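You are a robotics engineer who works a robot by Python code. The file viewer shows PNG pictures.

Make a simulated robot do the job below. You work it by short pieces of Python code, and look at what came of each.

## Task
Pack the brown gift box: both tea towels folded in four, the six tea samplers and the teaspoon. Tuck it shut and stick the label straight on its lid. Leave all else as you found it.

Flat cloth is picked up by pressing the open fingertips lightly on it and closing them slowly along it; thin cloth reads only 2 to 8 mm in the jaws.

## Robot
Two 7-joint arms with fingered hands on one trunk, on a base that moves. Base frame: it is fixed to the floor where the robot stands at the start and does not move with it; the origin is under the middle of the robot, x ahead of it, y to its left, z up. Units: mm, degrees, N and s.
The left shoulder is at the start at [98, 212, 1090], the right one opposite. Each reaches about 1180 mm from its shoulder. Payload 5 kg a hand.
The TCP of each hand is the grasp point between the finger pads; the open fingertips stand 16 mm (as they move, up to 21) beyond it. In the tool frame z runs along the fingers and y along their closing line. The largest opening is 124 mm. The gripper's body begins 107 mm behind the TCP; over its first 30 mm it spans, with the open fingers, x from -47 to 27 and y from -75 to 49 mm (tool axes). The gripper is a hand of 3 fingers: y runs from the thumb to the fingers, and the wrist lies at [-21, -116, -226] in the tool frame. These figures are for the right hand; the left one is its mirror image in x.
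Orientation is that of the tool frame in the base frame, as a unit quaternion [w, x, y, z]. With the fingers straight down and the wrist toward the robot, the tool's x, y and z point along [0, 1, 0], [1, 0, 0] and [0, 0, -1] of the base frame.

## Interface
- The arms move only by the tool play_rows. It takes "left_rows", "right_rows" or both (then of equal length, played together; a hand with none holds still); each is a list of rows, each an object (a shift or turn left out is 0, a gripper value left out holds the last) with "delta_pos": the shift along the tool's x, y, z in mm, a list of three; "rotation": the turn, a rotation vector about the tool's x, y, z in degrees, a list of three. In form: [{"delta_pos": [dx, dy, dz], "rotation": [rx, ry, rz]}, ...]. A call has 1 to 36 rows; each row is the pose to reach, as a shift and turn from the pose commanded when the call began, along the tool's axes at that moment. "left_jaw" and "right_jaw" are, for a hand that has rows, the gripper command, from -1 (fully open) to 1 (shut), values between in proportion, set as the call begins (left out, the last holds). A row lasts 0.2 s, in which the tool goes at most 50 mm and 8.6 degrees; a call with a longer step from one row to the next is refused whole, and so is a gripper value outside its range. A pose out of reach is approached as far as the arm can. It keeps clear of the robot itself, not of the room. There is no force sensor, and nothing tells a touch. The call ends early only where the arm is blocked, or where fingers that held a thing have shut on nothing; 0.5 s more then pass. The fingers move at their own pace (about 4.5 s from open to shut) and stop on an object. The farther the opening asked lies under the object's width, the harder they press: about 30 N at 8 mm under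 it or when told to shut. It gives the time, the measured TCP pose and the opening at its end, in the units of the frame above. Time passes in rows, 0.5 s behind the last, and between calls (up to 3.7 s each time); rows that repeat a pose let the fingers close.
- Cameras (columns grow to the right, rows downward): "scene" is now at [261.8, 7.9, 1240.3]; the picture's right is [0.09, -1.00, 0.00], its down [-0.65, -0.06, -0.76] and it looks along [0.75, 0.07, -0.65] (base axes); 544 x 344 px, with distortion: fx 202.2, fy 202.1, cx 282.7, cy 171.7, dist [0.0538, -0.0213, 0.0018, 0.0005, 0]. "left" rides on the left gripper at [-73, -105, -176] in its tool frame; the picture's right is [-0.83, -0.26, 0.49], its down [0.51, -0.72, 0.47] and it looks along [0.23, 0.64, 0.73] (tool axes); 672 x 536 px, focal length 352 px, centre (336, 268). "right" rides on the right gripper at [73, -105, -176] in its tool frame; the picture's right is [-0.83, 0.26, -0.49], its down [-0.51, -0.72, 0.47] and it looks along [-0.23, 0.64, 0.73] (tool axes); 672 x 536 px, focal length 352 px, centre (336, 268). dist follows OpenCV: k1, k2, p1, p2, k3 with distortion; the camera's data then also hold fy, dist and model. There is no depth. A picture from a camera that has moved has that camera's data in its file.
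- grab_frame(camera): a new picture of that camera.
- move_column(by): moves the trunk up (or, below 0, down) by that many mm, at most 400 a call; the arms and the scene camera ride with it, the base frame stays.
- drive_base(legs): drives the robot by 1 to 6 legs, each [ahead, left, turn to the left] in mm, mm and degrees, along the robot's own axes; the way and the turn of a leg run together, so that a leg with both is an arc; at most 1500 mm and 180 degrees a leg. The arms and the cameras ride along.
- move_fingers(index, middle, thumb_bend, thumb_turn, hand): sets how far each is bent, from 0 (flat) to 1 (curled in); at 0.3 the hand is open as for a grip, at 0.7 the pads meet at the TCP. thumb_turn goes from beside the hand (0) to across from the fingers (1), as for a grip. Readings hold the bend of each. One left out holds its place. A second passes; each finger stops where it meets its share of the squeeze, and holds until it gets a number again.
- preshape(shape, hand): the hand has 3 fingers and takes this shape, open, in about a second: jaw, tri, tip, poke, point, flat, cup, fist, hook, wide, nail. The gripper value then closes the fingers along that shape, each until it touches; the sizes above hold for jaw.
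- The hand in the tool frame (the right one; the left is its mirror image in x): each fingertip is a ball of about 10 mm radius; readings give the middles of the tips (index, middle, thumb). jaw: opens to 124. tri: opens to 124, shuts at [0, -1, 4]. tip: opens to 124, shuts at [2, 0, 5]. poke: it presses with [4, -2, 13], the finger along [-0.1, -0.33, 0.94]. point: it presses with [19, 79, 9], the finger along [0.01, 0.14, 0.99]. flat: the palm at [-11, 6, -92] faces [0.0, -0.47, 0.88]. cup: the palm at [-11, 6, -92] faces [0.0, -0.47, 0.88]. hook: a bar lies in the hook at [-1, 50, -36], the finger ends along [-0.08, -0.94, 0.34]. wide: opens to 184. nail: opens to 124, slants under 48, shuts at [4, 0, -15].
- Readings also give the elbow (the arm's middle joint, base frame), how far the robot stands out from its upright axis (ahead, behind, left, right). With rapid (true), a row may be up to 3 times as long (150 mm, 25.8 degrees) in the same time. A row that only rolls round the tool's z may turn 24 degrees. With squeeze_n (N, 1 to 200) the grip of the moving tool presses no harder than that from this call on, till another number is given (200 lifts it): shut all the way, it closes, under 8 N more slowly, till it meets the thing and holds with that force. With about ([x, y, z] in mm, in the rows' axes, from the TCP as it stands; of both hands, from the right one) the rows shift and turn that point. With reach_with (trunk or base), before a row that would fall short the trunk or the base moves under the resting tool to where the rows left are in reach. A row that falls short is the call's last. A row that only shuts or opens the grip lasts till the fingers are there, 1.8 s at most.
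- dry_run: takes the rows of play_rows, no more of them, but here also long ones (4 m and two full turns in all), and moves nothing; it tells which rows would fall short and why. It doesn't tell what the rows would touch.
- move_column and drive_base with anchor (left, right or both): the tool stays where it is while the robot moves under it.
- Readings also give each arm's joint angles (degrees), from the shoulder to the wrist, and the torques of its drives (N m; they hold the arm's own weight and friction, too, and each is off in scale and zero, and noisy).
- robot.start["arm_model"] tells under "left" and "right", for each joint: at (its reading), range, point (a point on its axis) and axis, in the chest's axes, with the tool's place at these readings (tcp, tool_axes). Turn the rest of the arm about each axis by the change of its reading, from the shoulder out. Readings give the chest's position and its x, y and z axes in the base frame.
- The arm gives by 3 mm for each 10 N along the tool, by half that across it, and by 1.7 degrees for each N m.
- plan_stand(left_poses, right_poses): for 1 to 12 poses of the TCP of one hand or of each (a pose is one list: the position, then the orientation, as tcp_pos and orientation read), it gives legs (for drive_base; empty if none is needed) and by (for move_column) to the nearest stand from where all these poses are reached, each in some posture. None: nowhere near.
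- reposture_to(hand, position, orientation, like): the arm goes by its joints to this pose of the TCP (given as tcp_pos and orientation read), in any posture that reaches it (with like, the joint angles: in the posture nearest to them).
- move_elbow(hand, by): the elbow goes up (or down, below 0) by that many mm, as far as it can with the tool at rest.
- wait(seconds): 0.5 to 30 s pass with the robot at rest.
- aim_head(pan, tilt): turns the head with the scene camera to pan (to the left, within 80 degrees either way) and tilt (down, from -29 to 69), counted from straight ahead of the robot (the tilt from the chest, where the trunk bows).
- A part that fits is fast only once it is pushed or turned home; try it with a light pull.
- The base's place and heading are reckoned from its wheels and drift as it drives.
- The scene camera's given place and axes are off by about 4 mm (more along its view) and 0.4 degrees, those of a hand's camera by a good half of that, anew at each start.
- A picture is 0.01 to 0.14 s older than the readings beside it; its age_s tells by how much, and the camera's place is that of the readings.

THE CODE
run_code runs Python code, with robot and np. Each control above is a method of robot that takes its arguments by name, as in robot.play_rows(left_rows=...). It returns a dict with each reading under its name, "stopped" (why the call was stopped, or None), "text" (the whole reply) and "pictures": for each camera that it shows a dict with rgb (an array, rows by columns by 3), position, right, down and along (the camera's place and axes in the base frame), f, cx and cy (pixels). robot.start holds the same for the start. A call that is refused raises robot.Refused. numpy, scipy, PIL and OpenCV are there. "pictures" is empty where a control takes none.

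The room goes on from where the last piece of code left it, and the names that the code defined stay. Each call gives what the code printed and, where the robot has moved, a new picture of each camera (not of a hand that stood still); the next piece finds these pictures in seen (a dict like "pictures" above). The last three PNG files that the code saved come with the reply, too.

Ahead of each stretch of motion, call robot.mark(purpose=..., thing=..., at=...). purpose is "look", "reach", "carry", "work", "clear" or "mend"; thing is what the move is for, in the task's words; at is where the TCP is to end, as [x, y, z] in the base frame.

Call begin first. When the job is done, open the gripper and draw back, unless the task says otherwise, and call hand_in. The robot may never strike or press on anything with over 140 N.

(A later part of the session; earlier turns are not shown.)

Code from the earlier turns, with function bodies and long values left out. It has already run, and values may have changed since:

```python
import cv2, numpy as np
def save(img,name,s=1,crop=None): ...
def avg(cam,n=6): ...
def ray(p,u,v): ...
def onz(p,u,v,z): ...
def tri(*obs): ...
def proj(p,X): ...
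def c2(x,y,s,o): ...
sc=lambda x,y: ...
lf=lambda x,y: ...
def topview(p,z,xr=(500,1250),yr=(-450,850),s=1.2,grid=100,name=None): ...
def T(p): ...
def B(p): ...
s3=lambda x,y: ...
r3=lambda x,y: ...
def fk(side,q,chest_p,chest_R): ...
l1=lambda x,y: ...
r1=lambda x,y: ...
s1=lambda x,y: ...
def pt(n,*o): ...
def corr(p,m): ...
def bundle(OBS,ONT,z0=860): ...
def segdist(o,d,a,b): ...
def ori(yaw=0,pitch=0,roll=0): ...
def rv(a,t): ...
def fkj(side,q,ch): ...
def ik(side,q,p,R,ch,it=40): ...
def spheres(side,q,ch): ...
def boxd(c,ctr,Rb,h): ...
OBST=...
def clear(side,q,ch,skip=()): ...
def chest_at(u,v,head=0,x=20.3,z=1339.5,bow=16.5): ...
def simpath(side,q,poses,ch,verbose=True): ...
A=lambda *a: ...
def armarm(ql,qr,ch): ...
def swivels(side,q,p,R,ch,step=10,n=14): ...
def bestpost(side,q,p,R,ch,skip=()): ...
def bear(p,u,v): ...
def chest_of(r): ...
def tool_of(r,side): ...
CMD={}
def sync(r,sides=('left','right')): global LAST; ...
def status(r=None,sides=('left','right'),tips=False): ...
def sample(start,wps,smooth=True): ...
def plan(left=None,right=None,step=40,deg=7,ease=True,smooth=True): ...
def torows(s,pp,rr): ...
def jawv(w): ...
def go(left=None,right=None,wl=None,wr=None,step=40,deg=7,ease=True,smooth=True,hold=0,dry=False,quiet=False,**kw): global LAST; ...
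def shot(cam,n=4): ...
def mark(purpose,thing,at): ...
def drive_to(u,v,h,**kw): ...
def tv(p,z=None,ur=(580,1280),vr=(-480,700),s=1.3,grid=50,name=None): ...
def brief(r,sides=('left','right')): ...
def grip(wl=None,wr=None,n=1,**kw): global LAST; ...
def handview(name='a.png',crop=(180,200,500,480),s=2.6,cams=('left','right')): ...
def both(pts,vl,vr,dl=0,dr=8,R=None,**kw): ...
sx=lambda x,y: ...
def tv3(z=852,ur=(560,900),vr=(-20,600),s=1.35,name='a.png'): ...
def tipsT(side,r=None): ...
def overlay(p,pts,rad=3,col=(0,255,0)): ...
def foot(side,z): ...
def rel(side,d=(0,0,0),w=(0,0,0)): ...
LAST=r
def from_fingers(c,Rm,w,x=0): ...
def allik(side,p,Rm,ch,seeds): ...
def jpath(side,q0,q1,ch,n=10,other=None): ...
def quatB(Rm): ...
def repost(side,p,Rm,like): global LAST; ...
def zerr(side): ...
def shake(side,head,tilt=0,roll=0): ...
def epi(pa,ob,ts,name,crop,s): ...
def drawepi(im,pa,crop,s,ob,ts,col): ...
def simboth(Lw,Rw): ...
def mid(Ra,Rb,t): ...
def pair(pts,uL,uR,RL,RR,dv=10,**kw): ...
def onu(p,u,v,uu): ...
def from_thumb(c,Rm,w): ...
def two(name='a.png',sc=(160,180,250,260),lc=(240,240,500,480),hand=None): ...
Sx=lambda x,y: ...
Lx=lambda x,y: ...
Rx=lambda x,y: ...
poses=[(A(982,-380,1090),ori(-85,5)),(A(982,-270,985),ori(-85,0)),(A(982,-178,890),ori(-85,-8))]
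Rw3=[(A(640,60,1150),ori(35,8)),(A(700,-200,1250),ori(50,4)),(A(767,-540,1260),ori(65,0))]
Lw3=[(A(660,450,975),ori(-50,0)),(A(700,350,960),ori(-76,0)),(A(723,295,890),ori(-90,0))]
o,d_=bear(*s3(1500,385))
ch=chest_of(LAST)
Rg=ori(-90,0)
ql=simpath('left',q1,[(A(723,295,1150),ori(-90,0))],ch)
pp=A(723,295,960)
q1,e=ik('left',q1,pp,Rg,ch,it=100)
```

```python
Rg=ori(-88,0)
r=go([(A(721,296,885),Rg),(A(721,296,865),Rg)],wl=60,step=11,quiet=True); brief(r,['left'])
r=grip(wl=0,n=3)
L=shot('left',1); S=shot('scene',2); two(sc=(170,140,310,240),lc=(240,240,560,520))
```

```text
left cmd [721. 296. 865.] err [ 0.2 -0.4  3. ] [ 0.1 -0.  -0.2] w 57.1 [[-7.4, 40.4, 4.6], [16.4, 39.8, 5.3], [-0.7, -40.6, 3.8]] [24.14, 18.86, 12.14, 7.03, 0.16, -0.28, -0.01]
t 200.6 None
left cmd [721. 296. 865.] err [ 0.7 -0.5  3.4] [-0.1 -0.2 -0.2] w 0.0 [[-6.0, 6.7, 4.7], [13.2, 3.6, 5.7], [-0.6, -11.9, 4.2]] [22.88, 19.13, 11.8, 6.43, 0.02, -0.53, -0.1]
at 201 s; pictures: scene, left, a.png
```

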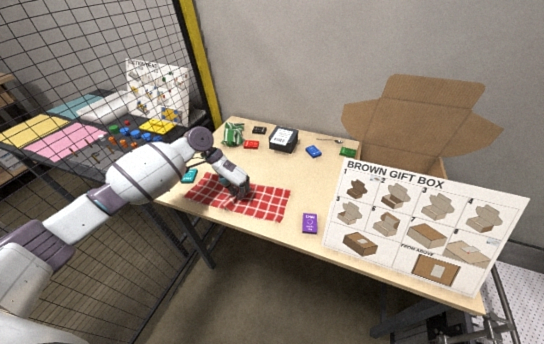

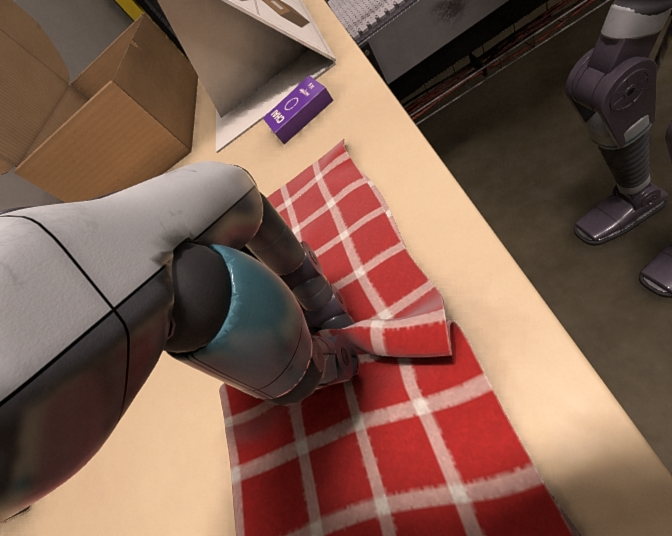

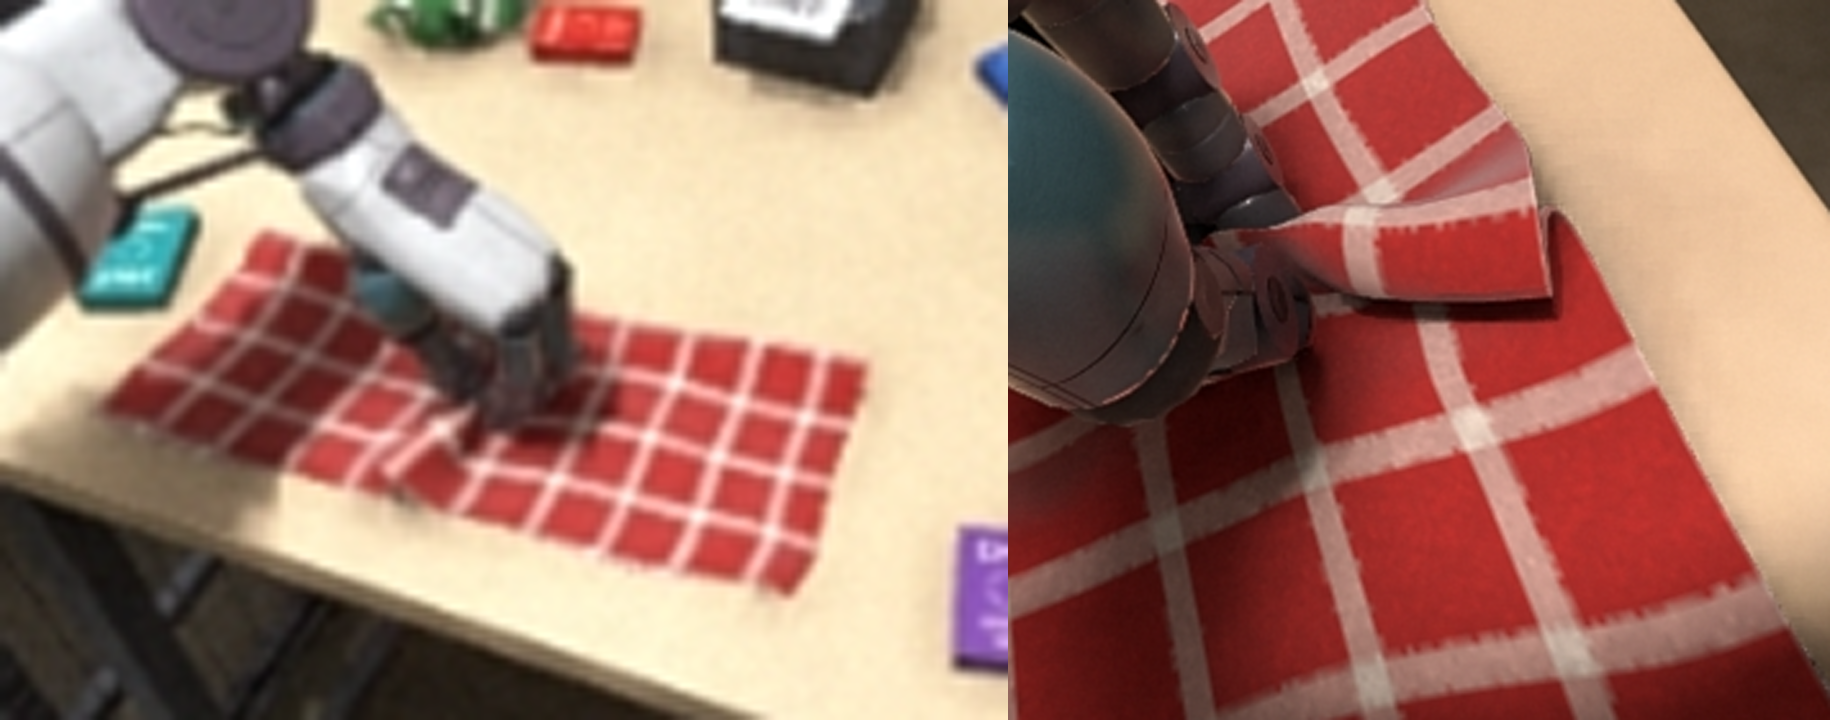

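```python
mark('work','red tea towel',[740,290,1130])
r=go([(A(721,296,905),Rg),(A(735,292,1125),Rg)],step=22)
L=shot('left',1); S=shot('scene',1); R=shot('right',1); save(S['rgb'],'a.png',8,(170,80,310,220)); save(R['rgb'],'b.png',6,(140,0,330,130))
```

```text
t 203.8 stopped None base [163.0, -26.0, 20.4] chest [ 178.5  -56.4 1339.9]
left tcp [ 734.5  292.5 1125.2] err [-0.5  0.5  0.2] [ 0.1  0.1 -0.1] w 0.0 elb [ 379.4  546.3 1156. ] q [ 68.  50. -33. 101. 102. -98. -52.] {'fence': (94, 'elbow'), 'sign': (299, 'knuckle'), 'disp': (365, 'knuckle')}
at 204 s; pictures: scene, left, a.png, b.png
```

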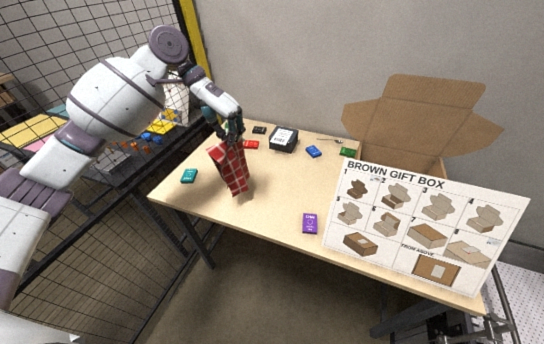

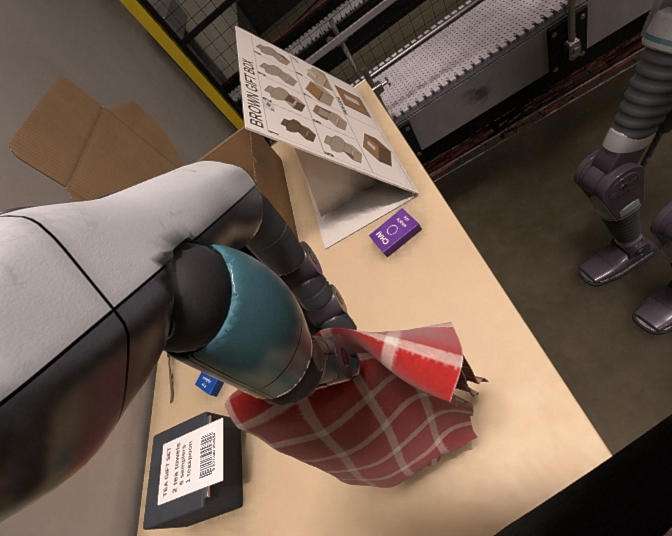

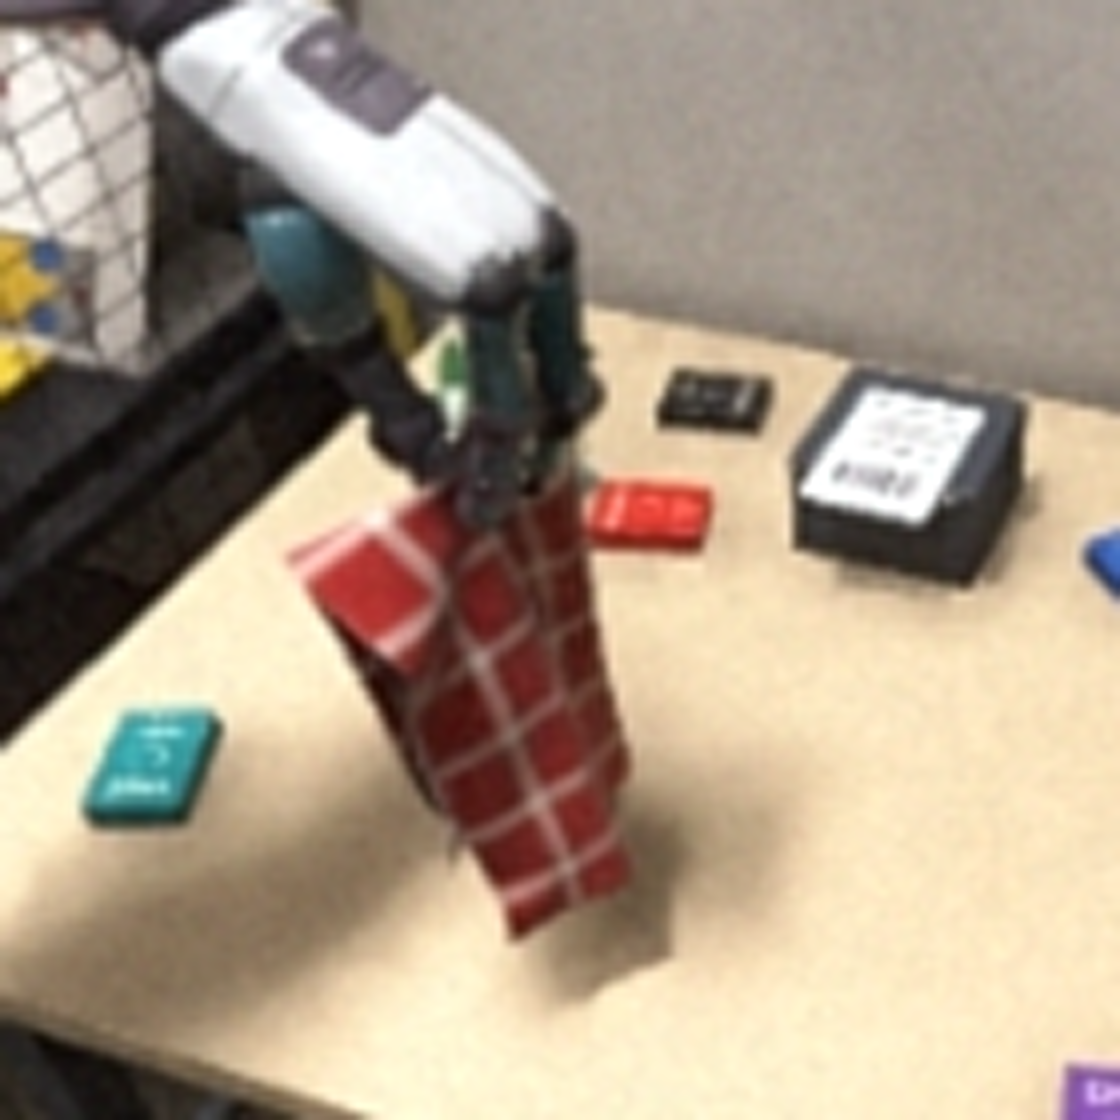

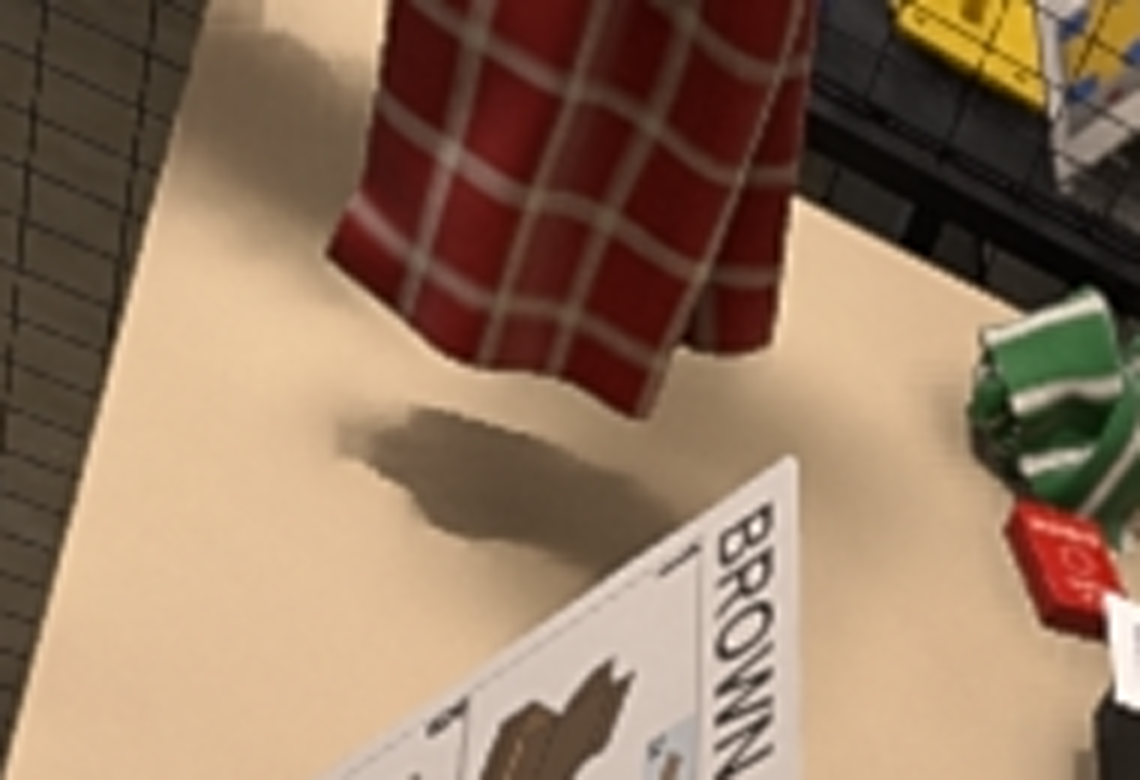

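```python
mark('carry','red tea towel',[985,-178,890])
r=robot.drive_base(legs=[[135.,0.,0.]]); sync(r); status()
Lw=[(A(940,200,1215),Rg),(A(985,30,1245),Rg)]
simpath('left',LAST['left_joint angles'],Lw,chest_of(LAST))
r=go(Lw,step=25)
R=shot('right',2); L=shot('left',2); S=shot('scene',2)
save(R['rgb'],'a.png',3,(100,60,420,440)); save(L['rgb'],'b.png',3,(200,0,672,400))
```

```text
t 206.5 stopped None base [296.8, 18.3, 20.3] chest [ 316.   -34.3 1339.8]
left tcp [ 870.7  317.  1125.2] err [0. 0. 0.] [0. 0. 0.] w 0.0 elb [ 513.8  569.  1156. ] q [ 68.  50. -33. 101. 102. -98. -52.] {'fence': (71, 'elbow'), 'disp': (282, 'knuckle'), 'sign': (331, 'knuckle')}
right tcp [ 906.3 -514.9 1260.6] err [0. 0. 0.] [0. 0. 0.] w 49.1 elb [ 465.7 -710.1 1341.9] q [123.  92. -88.  98. 120. -83. -46.] {'lid': (173, 'knuckle'), 'flaps': (204, 'knuckle'), 'sign': (234, 'knuckle')}
left [ 940.  200. 1215.] err 0 q [  82.   35.  -39.   94.   98. -100.  -42.] elb [ 635.  492. 1192.] {'fence': (148, 'elbow'), 'flaps': (229, 'knuckle'), 'table': (257, 'elbow')}
left [ 985.   30. 1245.] err 0 q [ 89.  19. -45.  87.  92. -97. -34.] elb [ 721.  381. 1221.] {'lid': (136, 'knuckle'), 'flaps': (151, 'knuckle'), 'wall': (240, 'fore')}
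t 210.1 stopped None base [296.8, 18.3, 20.3] chest [ 316.5  -34.5 1340. ]
left tcp [ 985.2   30.  1244.8] err [ 0.2 -0.  -0.2] [ 0.2 -0.1  0.4] w 0.0 elb [ 721.3  379.6 1219.9] q [ 89.  19. -45.  88.  92. -97. -33.] {'lid': (135, 'knuckle'), 'flaps': (150, 'knuckle'), 'wall': (240, 'fore')}
at 211 s; pictures: scene, right, left, a.png, b.png
```

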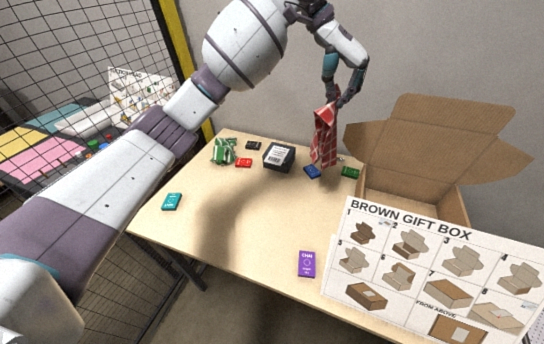

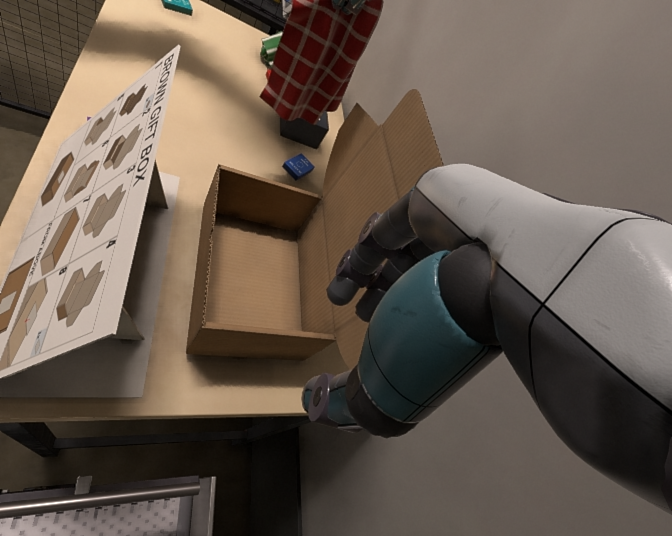

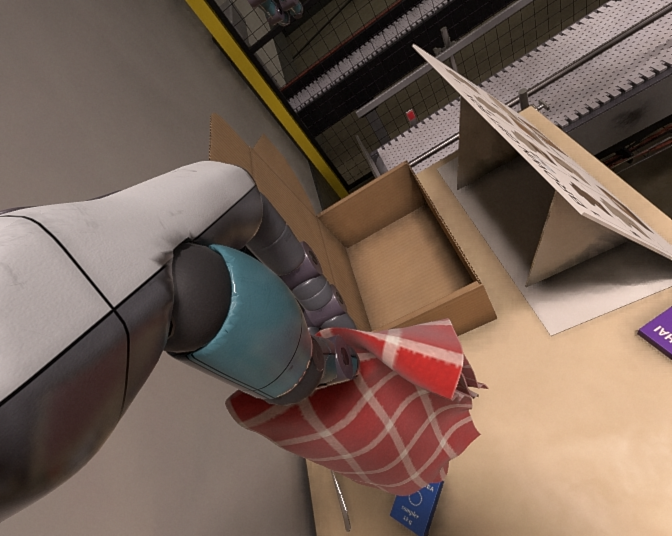

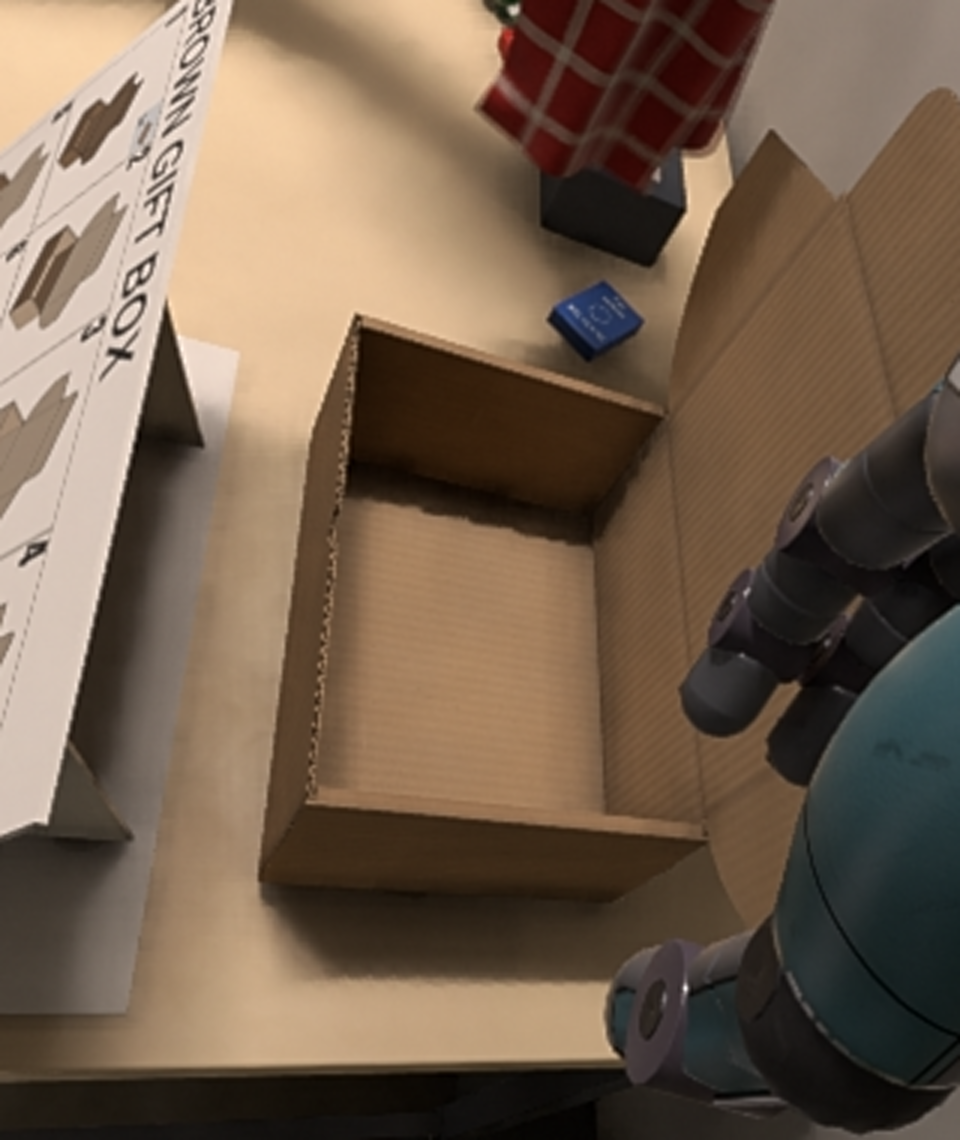

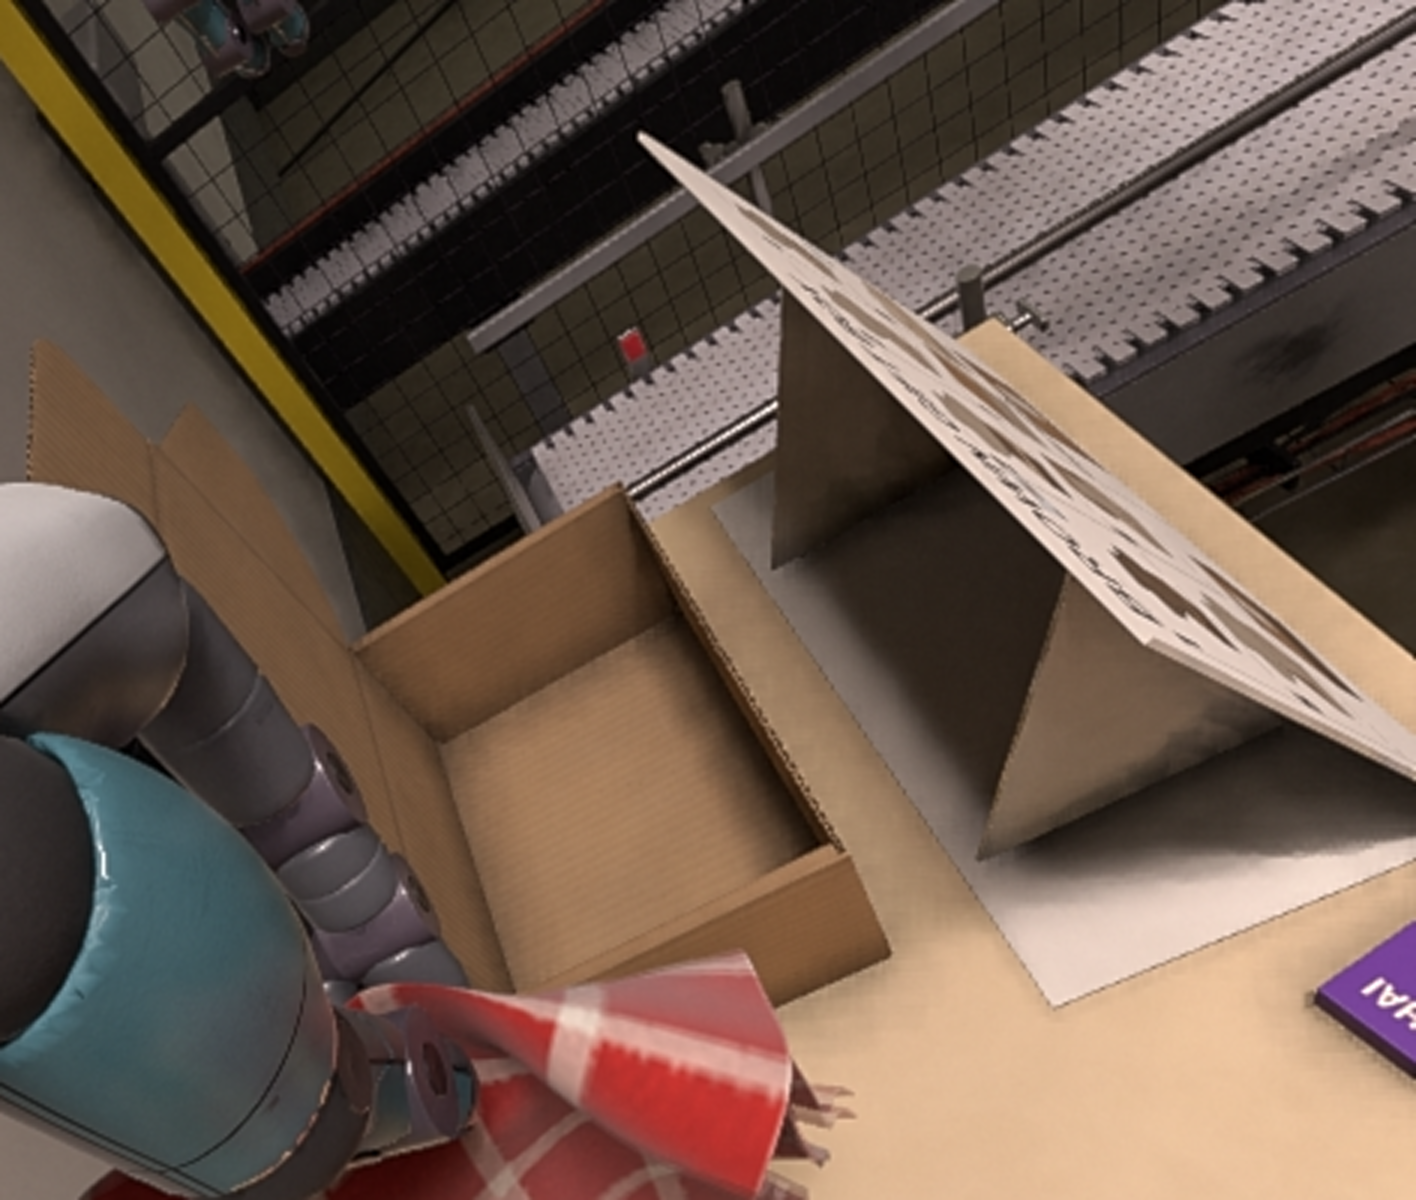

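```python
Rx=lambda x,y:(R,*c2(x,y,3,(100,60))); Lx=lambda x,y:(L,*c2(x,y,3,(200,0)))
for n,a,b in [('FL top',Lx(847,853),Rx(358,314)),('FR top',Lx(620,483),Rx(306,803)),('BR top',Lx(352,645),Rx(706,840)),('sign TL',Lx(1147,640),None),('sign TR',Lx(638,132),Rx(45,825)),('base',Lx(1055,1008),Rx(240,350)),('FLB',Lx(890,955),None),('BRfloor',Lx(441,742),None),('BL top',None,Rx(664,408))]:
    zz={'sign TL':1117,'sign TR':1117,'base':852,'FLB':850,'BRfloor':853}.get(n,975)
    print(n,[T(onz(*o,zz)) for o in (a,b) if o])
    if a and b: pt('   ',a,b)
```

```text
FL top [array([ 876. , -104.6,  975. ]), array([ 883.5, -104.7,  975. ])]
    [ 879.7 -104.8  975.7] [3.7, 3.7]
FR top [array([ 871.9, -396.2,  975. ]), array([ 875.4, -404.5,  975. ])]
    [ 873.9 -402.5  970.3] [2.4, 2.4]
BR top [array([1069.5, -400.7,  975. ]), array([1078.5, -409.1,  975. ])]
    [1075.4 -408.   971.6] [4.5, 4.5]
sign TL [array([ 786.4,  -48.3, 1117. ])]
sign TR [array([ 779.7, -462.5, 1117. ]), array([ 783.7, -470. , 1117. ])]
    [ 781.  -468.5 1114. ] [2.6, 2.6]
base [array([825.1, -47.6, 852. ]), array([832.9, -42.4, 852. ])]
    [829.3 -46.4 857.3] [3.4, 3.4]
FLB [array([ 876.3, -106.1,  850. ])]
BRfloor [array([1068.4, -397.8,  853. ])]
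BL top [array([1084.2, -109.2,  975. ])]
at 211 s; pictures: none, as the robot has not moved
```

```python
for k in ('lid','flaps','bfront','bleft','bright'): OBST[k]=(OBST[k][0]+[-10,4,0],)+OBST[k][1:]
Rg=ori(-89,0)
Lw=[(A(970,-170,1238),Rg),(A(968,-300,1205),Rg),(A(967,-378,1100),Rg)]
Lw2=[(A(967,-378,1082),Rg),(A(968,-338,1060),Rg),(A(970,-200,915),ori(-89,-6)),(A(971,-170,886),ori(-89,-9))]
simboth(Lw+Lw2,[CMD['right']]*7); d=go(Lw+Lw2,dry=True)
if 'every row' in d['text']:
    r=go(Lw,step=22)
    R=shot('right',1); L=shot('left',1); save(R['rgb'],'a.png',4,(130,100,400,400))
```

```text
left [ 970. -170. 1238.] err 0 q [ 92.   3. -52.  83.  85. -90. -25.] elb [ 765.  250. 1232.] {'lid': (82, 'knuckle'), 'flaps': (147, 'knuckle'), 'sign': (225, 'fore')}
right [ 906.3 -514.9 1260.6] err 0 q [123.  92. -87.  98. 120. -83. -46.] elb [ 465. -710. 1342.] {'lid': (168, 'knuckle'), 'flaps': (198, 'knuckle'), 'sign': (234, 'knuckle')}
   gap (241, 'knuckle', 'knuckle') sep 351
left [ 968. -300. 1205.] err 0 q [ 92.  -9. -57.  73.  79. -84. -24.] elb [ 771.  151. 1238.] {'lid': (70, 'knuckle'), 'flaps': (121, 'knuckle'), 'sign': (145, 'fore')}
right [ 906.3 -514.9 1260.6] err 0 q [123.  92. -87.  98. 120. -83. -46.] elb [ 465. -710. 1342.] {'lid': (168, 'knuckle'), 'flaps': (198, 'knuckle'), 'sign': (234, 'knuckle')}
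   gap (122, 'knuckle', 'knuckle') sep 230
left [ 967. -378. 1100.] err 0 q [ 87. -15. -62.  65.  74. -76. -27.] elb [ 754.   93. 1197.] {'lid': (45, 'wrist'), 'sign': (63, 'fore'), 'flaps': (66, 'knuckle')}
right [ 906.3 -514.9 1260.6] err 0 q [123.  92. -87.  98. 120. -83. -46.] elb [ 465. -710. 1342.] {'lid': (168, 'knuckle'), 'flaps': (198, 'knuckle'), 'sign': (234, 'knuckle')}
   gap (120, 'palm', 'knuckle') sep 220
left [ 967. -378. 1082.] err 0 q [ 86. -15. -63.  65.  74. -75. -28.] elb [ 751.   94. 1188.] {'lid': (42, 'wrist'), 'sign': (56, 'fore'), 'flaps': (60, 'palm')}
right [ 906.3 -514.9 1260.6] err 0 q [123.  92. -87.  98. 120. -83. -46.] elb [ 465. -710. 1342.] {'lid': (168, 'knuckle'), 'flaps': (198, 'knuckle'), 'sign': (234, 'knuckle')}
   gap (132, 'palm', 'knuckle') sep 233
left [ 968. -338. 1060.] err 0 q [ 83. -10. -63.  70.  74. -76. -28.] elb [ 749.  132. 1166.] {'lid': (40, 'fore'), 'flaps': (55, 'palm'), 'sign': (63, 'fore')}
right [ 906.3 -514.9 1260.6] err 0 q [123.  92. -87.  98. 120. -83. -46.] elb [ 465. -710. 1342.] {'lid': (168, 'knuckle'), 'flaps': (198, 'knuckle'), 'sign': (234, 'knuckle')}
   gap (175, 'palm', 'knuckle') sep 274
left [ 970. -200.  915.] err 0 q [ 75.   3. -68.  77.  72. -74. -35.] elb [ 714.  234. 1096.] {'bleft': (29, 'thumb'), 'flaps': (31, 'fore'), 'lid': (34, 'fore')}
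right [ 906.3 -514.9 1260.6] err 0 q [123.  92. -87.  98. 120. -83. -46.] elb [ 465. -710. 1342.] {'lid': (168, 'knuckle'), 'flaps': (198, 'knuckle'), 'sign': (234, 'knuckle')}
   gap (358, 'fore', 'knuckle') sep 472
left [ 971. -170.  886.] err 0 q [ 74.   5. -69.  76.  71. -75. -36.] elb [ 708.  249. 1090.] {'bleft': (-6, 'thumb'), 'flaps': (30, 'fore'), 'lid': (36, 'fore')}
right [ 906.3 -514.9 1260.6] err 0 q [123.  92. -87.  98. 120. -83. -46.] elb [ 465. -710. 1342.] {'lid': (168, 'knuckle'), 'flaps': (198, 'knuckle'), 'sign': (234, 'knuckle')}
   gap (385, 'fore', 'knuckle') sep 513
21 rows: every row is in reach
t 219.4 stopped None base [296.8, 18.3, 20.3] chest [ 316.4  -34.4 1340.2]
left tcp [ 968.  -378.2 1100.2] err [ 1.  -0.2  0.2] [ 0.2 -0.1  0.2] w 0.0 elb [ 778.2  128.4 1310.9] q [103. -11. -87.  65. 101. -58. -26.] {'lid': (44, 'wrist'), 'flaps': (65, 'knuckle'), 'sign': (162, 'fore')}
at 220 s; pictures: scene, left, a.png
```

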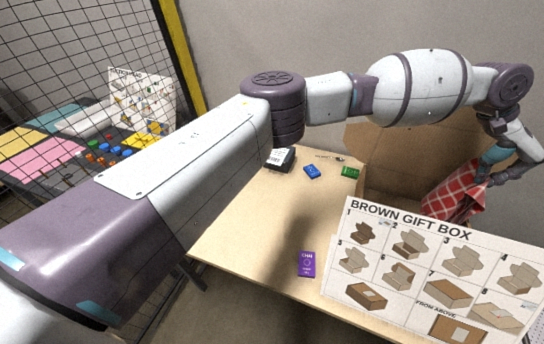

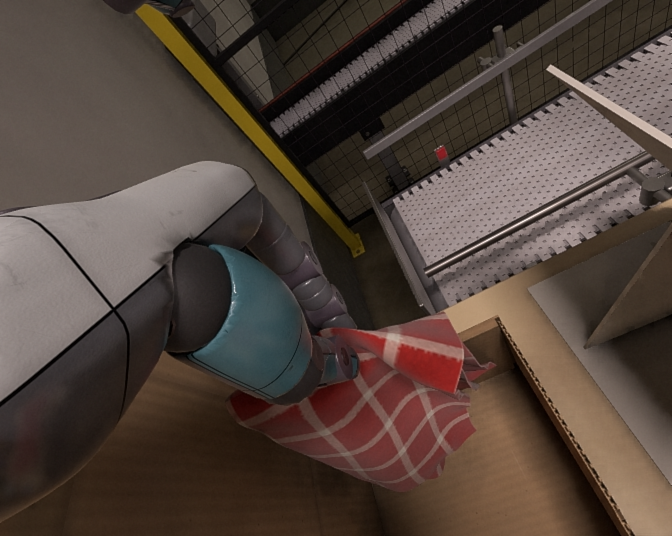

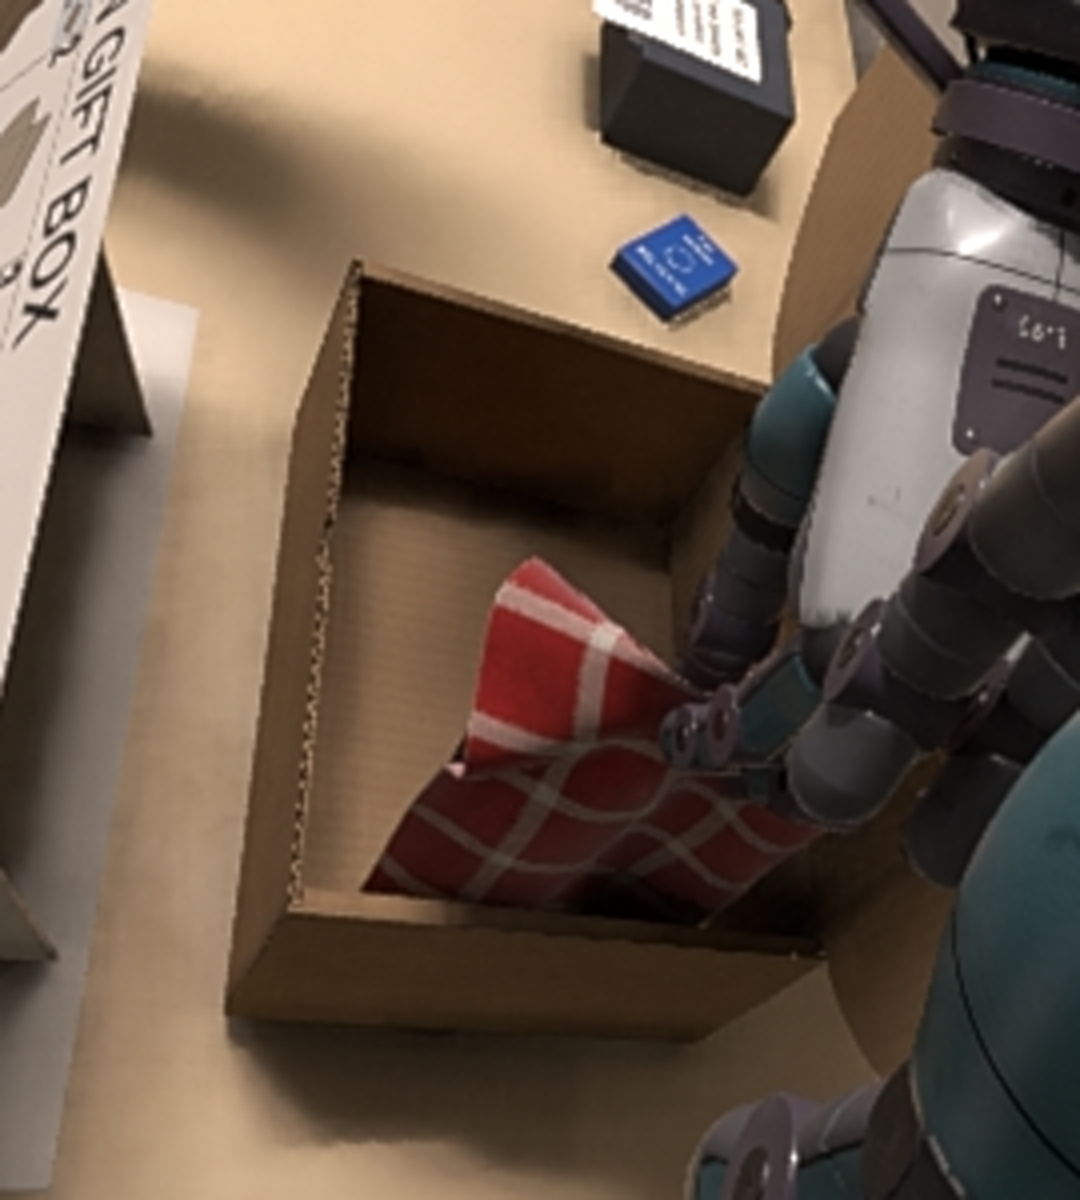

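```python
print(status())
mark("carry","red tea towel",(971,-170,886))
r=go(left=Lw2)
brief(r,['left'])
R=shot('right',1)
save(R['rgb'],'r.png',2,(130,100,400,400))
```

```text
t 219.4 stopped None base [296.8, 18.3, 20.3] chest [ 316.4  -34.4 1340.2]
left tcp [ 968.  -378.2 1100.2] err [ 1.  -0.2  0.2] [ 0.2 -0.1  0.2] w 0.0 elb [ 778.2  128.4 1310.9] q [103. -11. -87.  65. 101. -58. -26.] {'lid': (44, 'wrist'), 'flaps': (65, 'knuckle'), 'sign': (162, 'fore')}
right tcp [ 907.2 -515.2 1260.3] err [ 0.9 -0.3 -0.3] [-0.1  0.  -0. ] w 49.1 elb [ 465.7 -710.1 1341.9] q [123.  92. -88.  98. 120. -83. -46.] {'lid': (167, 'knuckle'), 'flaps': (197, 'knuckle'), 'sign': (234, 'knuckle')}
None
t 222.2 stopped None base [296.9, 18.3, 20.3] chest [ 316.7  -34.3 1339.6]
left tcp [ 971.8 -169.9  886.1] err [0.8 0.1 0.1] [-0.1  0.   0.2] w 0.0 elb [ 758.   274.5 1222. ] q [ 94.   7. -97.  76.  95. -54. -33.] {'bleft': (-6, 'thumb'), 'flaps': (29, 'fore'), 'lid': (35, 'fore')}
left cmd [ 971. -170.  886.] err [0.8 0.1 0.1] [-0.1  0.   0.2] w 0.0 [[-6.0, 6.7, 4.7], [12.0, 4.7, 6.2], [-0.6, -11.9, 4.2]] [40.55, -2.93, 16.35, 2.5, 0.26, 0.1, -0.04]
at 222 s; pictures: scene, left, r.png
```

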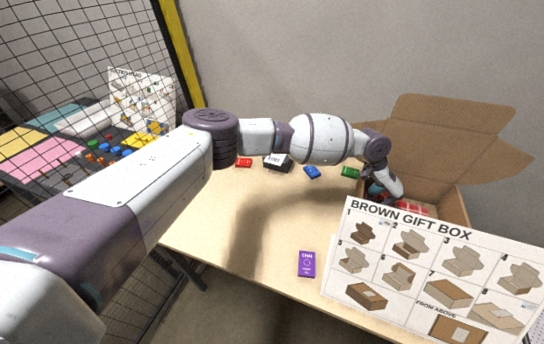

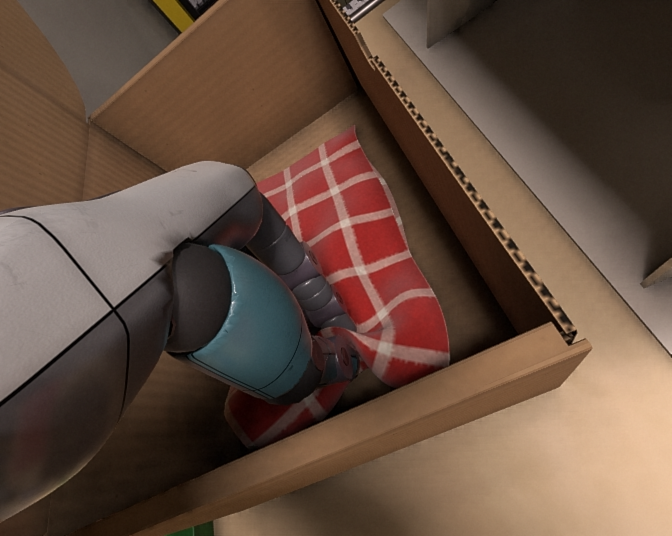

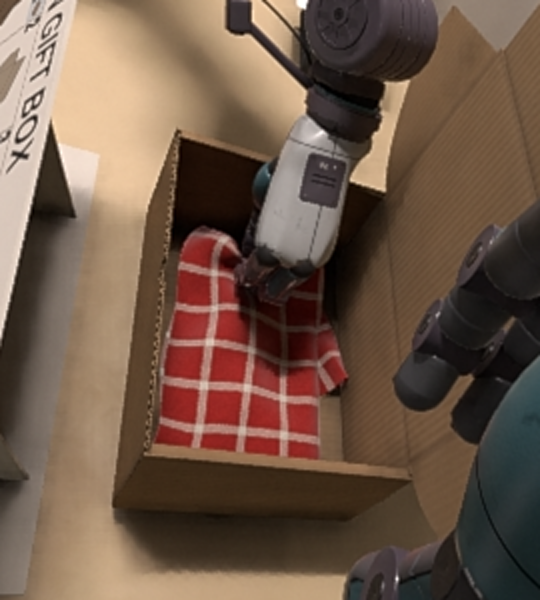

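```python
import inspect
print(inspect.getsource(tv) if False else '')
R=shot('right',3); L=shot('left',3)
save(R['rgb'],'r.png',4,(170,170,340,360))
tv(R,857,(850,1100),(-420,-90),3,50,'tvr.png')
save(L['rgb'],'l.png',2,(200,80,560,480))
```

```text
at 222 s; pictures: r.png, tvr.png, l.png
```

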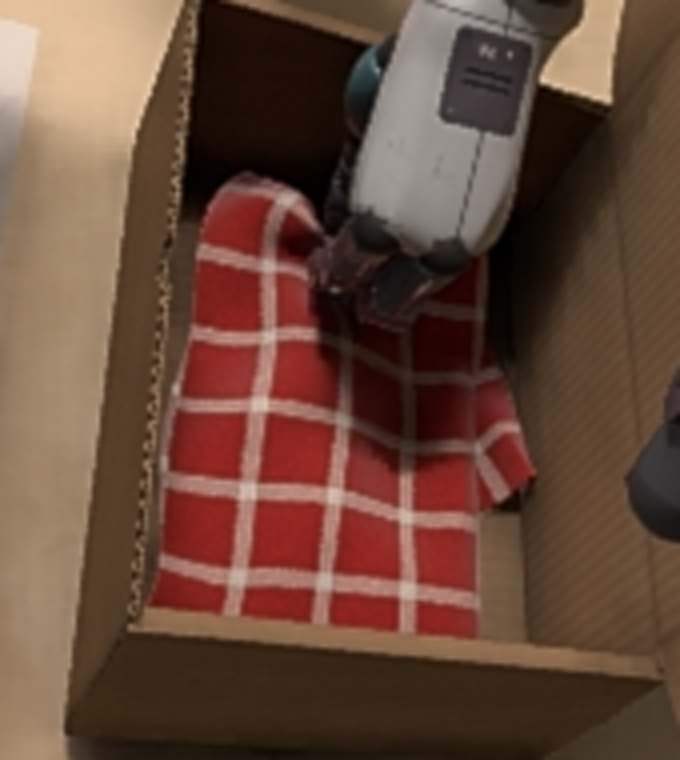

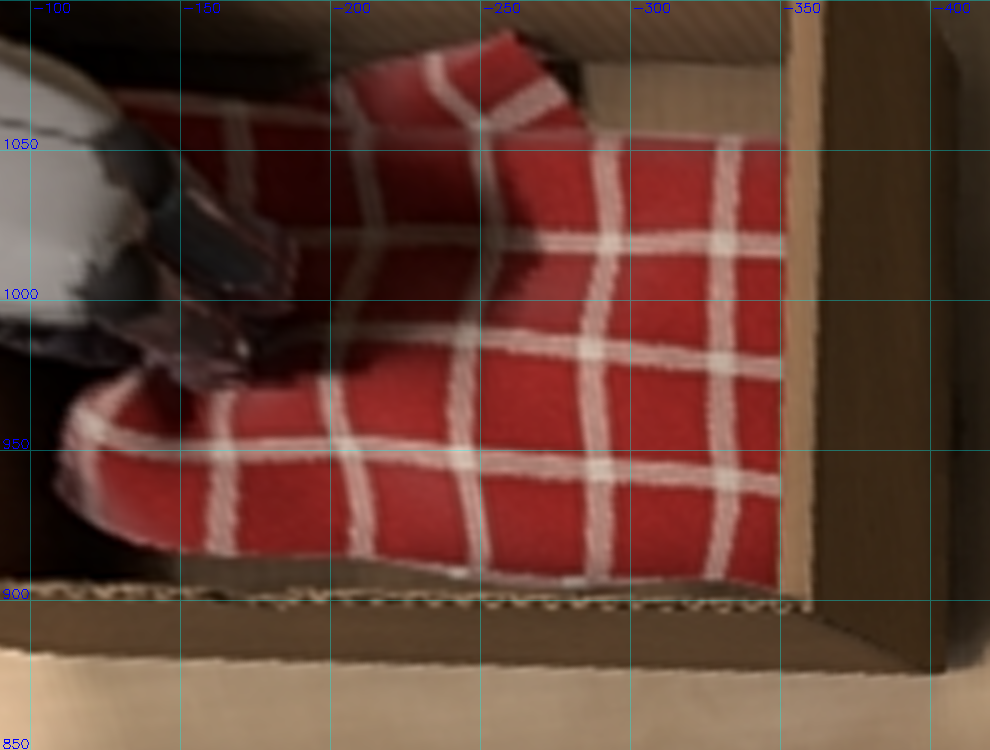

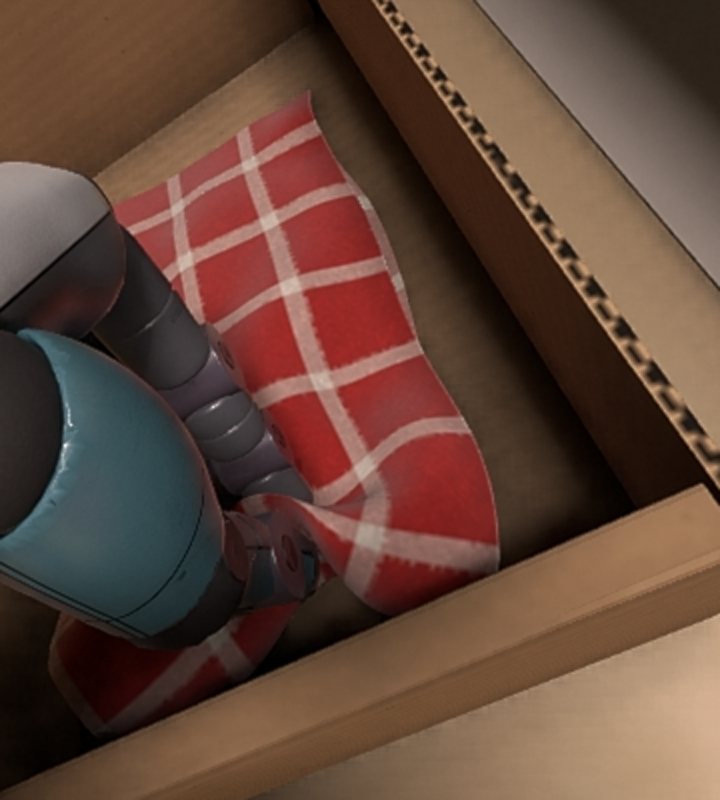

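```python
mark("mend","red tea towel",(969,-290,1010))
r=go(left=[(A(970,-200,915),ori(-89,-6)),(A(969,-290,1010),ori(-89,-2))])
brief(r,['left'])
R=shot('right',3); L=shot('left',3)
save(R['rgb'],'r.png',3,(130,130,380,400))
save(L['rgb'],'l.png',2,(200,80,600,536))
```

```text
t 223.9 stopped None base [296.8, 18.2, 20.3] chest [ 316.3  -34.5 1340.1]
left tcp [ 969.1 -290.7 1010. ] err [ 0.1 -0.7  0. ] [-0.  -0.1  0.1] w 0.0 elb [ 775.4  205.4 1268.1] q [ 98.  -1. -91.  73.  98. -55. -28.] {'lid': (35, 'fore'), 'flaps': (42, 'wrist'), 'sign': (103, 'cam')}
left cmd [ 969. -290. 1010.] err [ 0.1 -0.7  0. ] [-0.  -0.1  0.1] w 0.0 [[-6.0, 6.7, 4.7], [12.0, 4.7, 6.2], [-0.6, -11.9, 4.2]] [41.37, -2.36, 17.83, 1.62, 0.13, 0.63, -0.02]
at 225 s; pictures: scene, left, r.png, l.png
```

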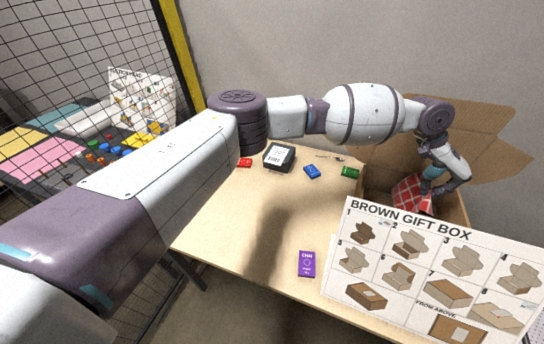

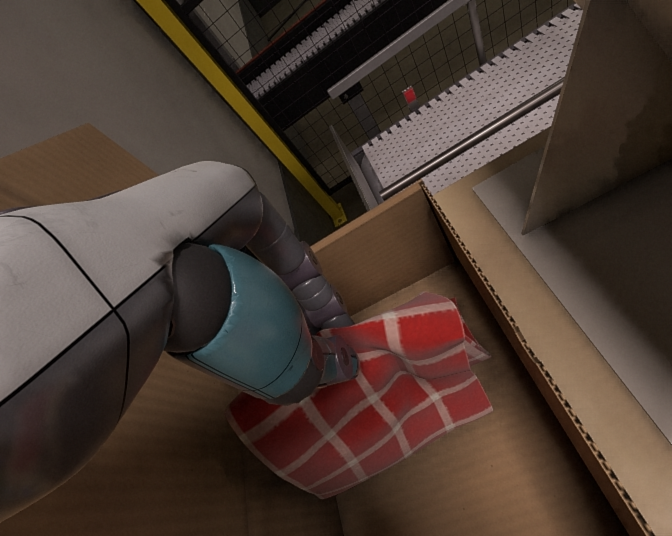

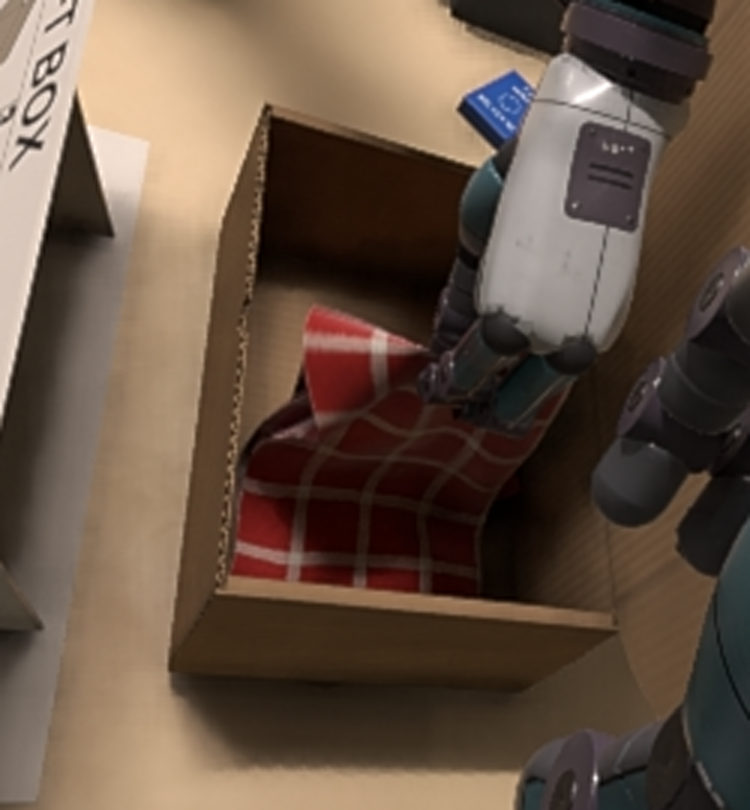

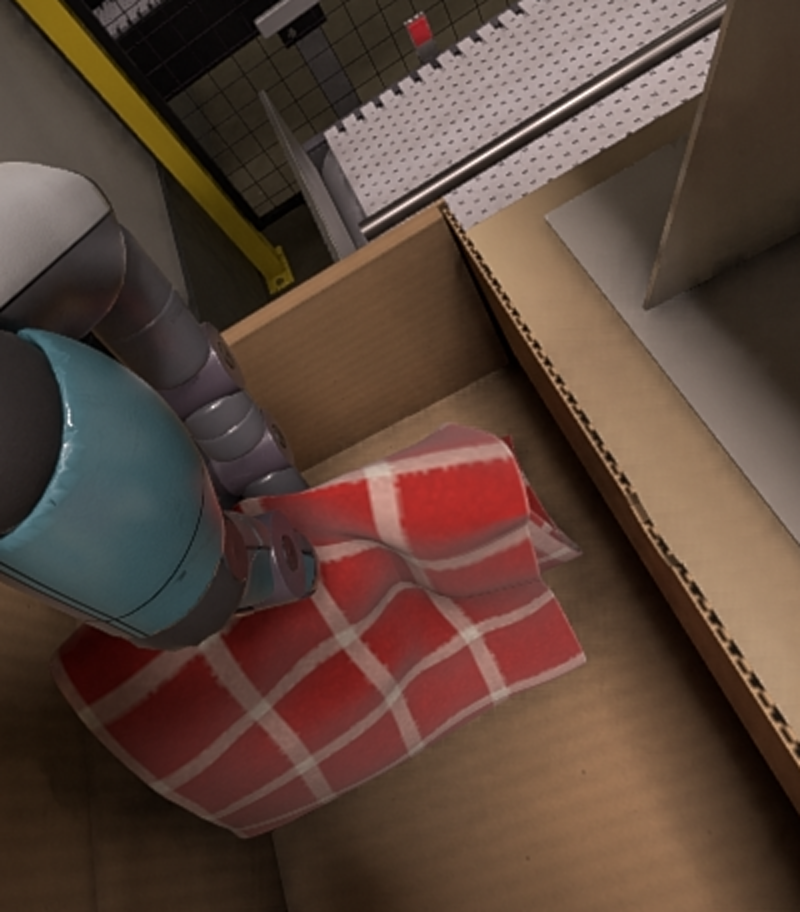

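```python
for nm,(x,y) in dict(c1=(492.5,410),c2=(322.5,497.5),c3=(490,357),ridgeF=(455,302),ridgeB=(229,412)).items():
    print(nm,[np.round(T(onz(L,x,y,z))) for z in (855,880,920,960)])
print(T(L['position']))
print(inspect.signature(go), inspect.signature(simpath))
```

```text
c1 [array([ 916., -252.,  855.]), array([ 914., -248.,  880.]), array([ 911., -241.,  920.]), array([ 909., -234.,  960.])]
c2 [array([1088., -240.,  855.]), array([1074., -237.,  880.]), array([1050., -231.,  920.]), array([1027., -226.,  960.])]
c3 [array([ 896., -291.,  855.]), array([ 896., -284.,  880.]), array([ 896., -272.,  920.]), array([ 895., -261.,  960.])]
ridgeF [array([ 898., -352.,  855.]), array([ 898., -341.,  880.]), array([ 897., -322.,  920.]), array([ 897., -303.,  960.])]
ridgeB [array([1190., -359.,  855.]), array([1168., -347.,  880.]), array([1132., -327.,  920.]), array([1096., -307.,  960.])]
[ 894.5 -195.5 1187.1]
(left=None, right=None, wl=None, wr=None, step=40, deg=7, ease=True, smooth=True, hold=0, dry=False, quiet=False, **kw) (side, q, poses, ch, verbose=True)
at 225 s; pictures: none, as the robot has not moved
```

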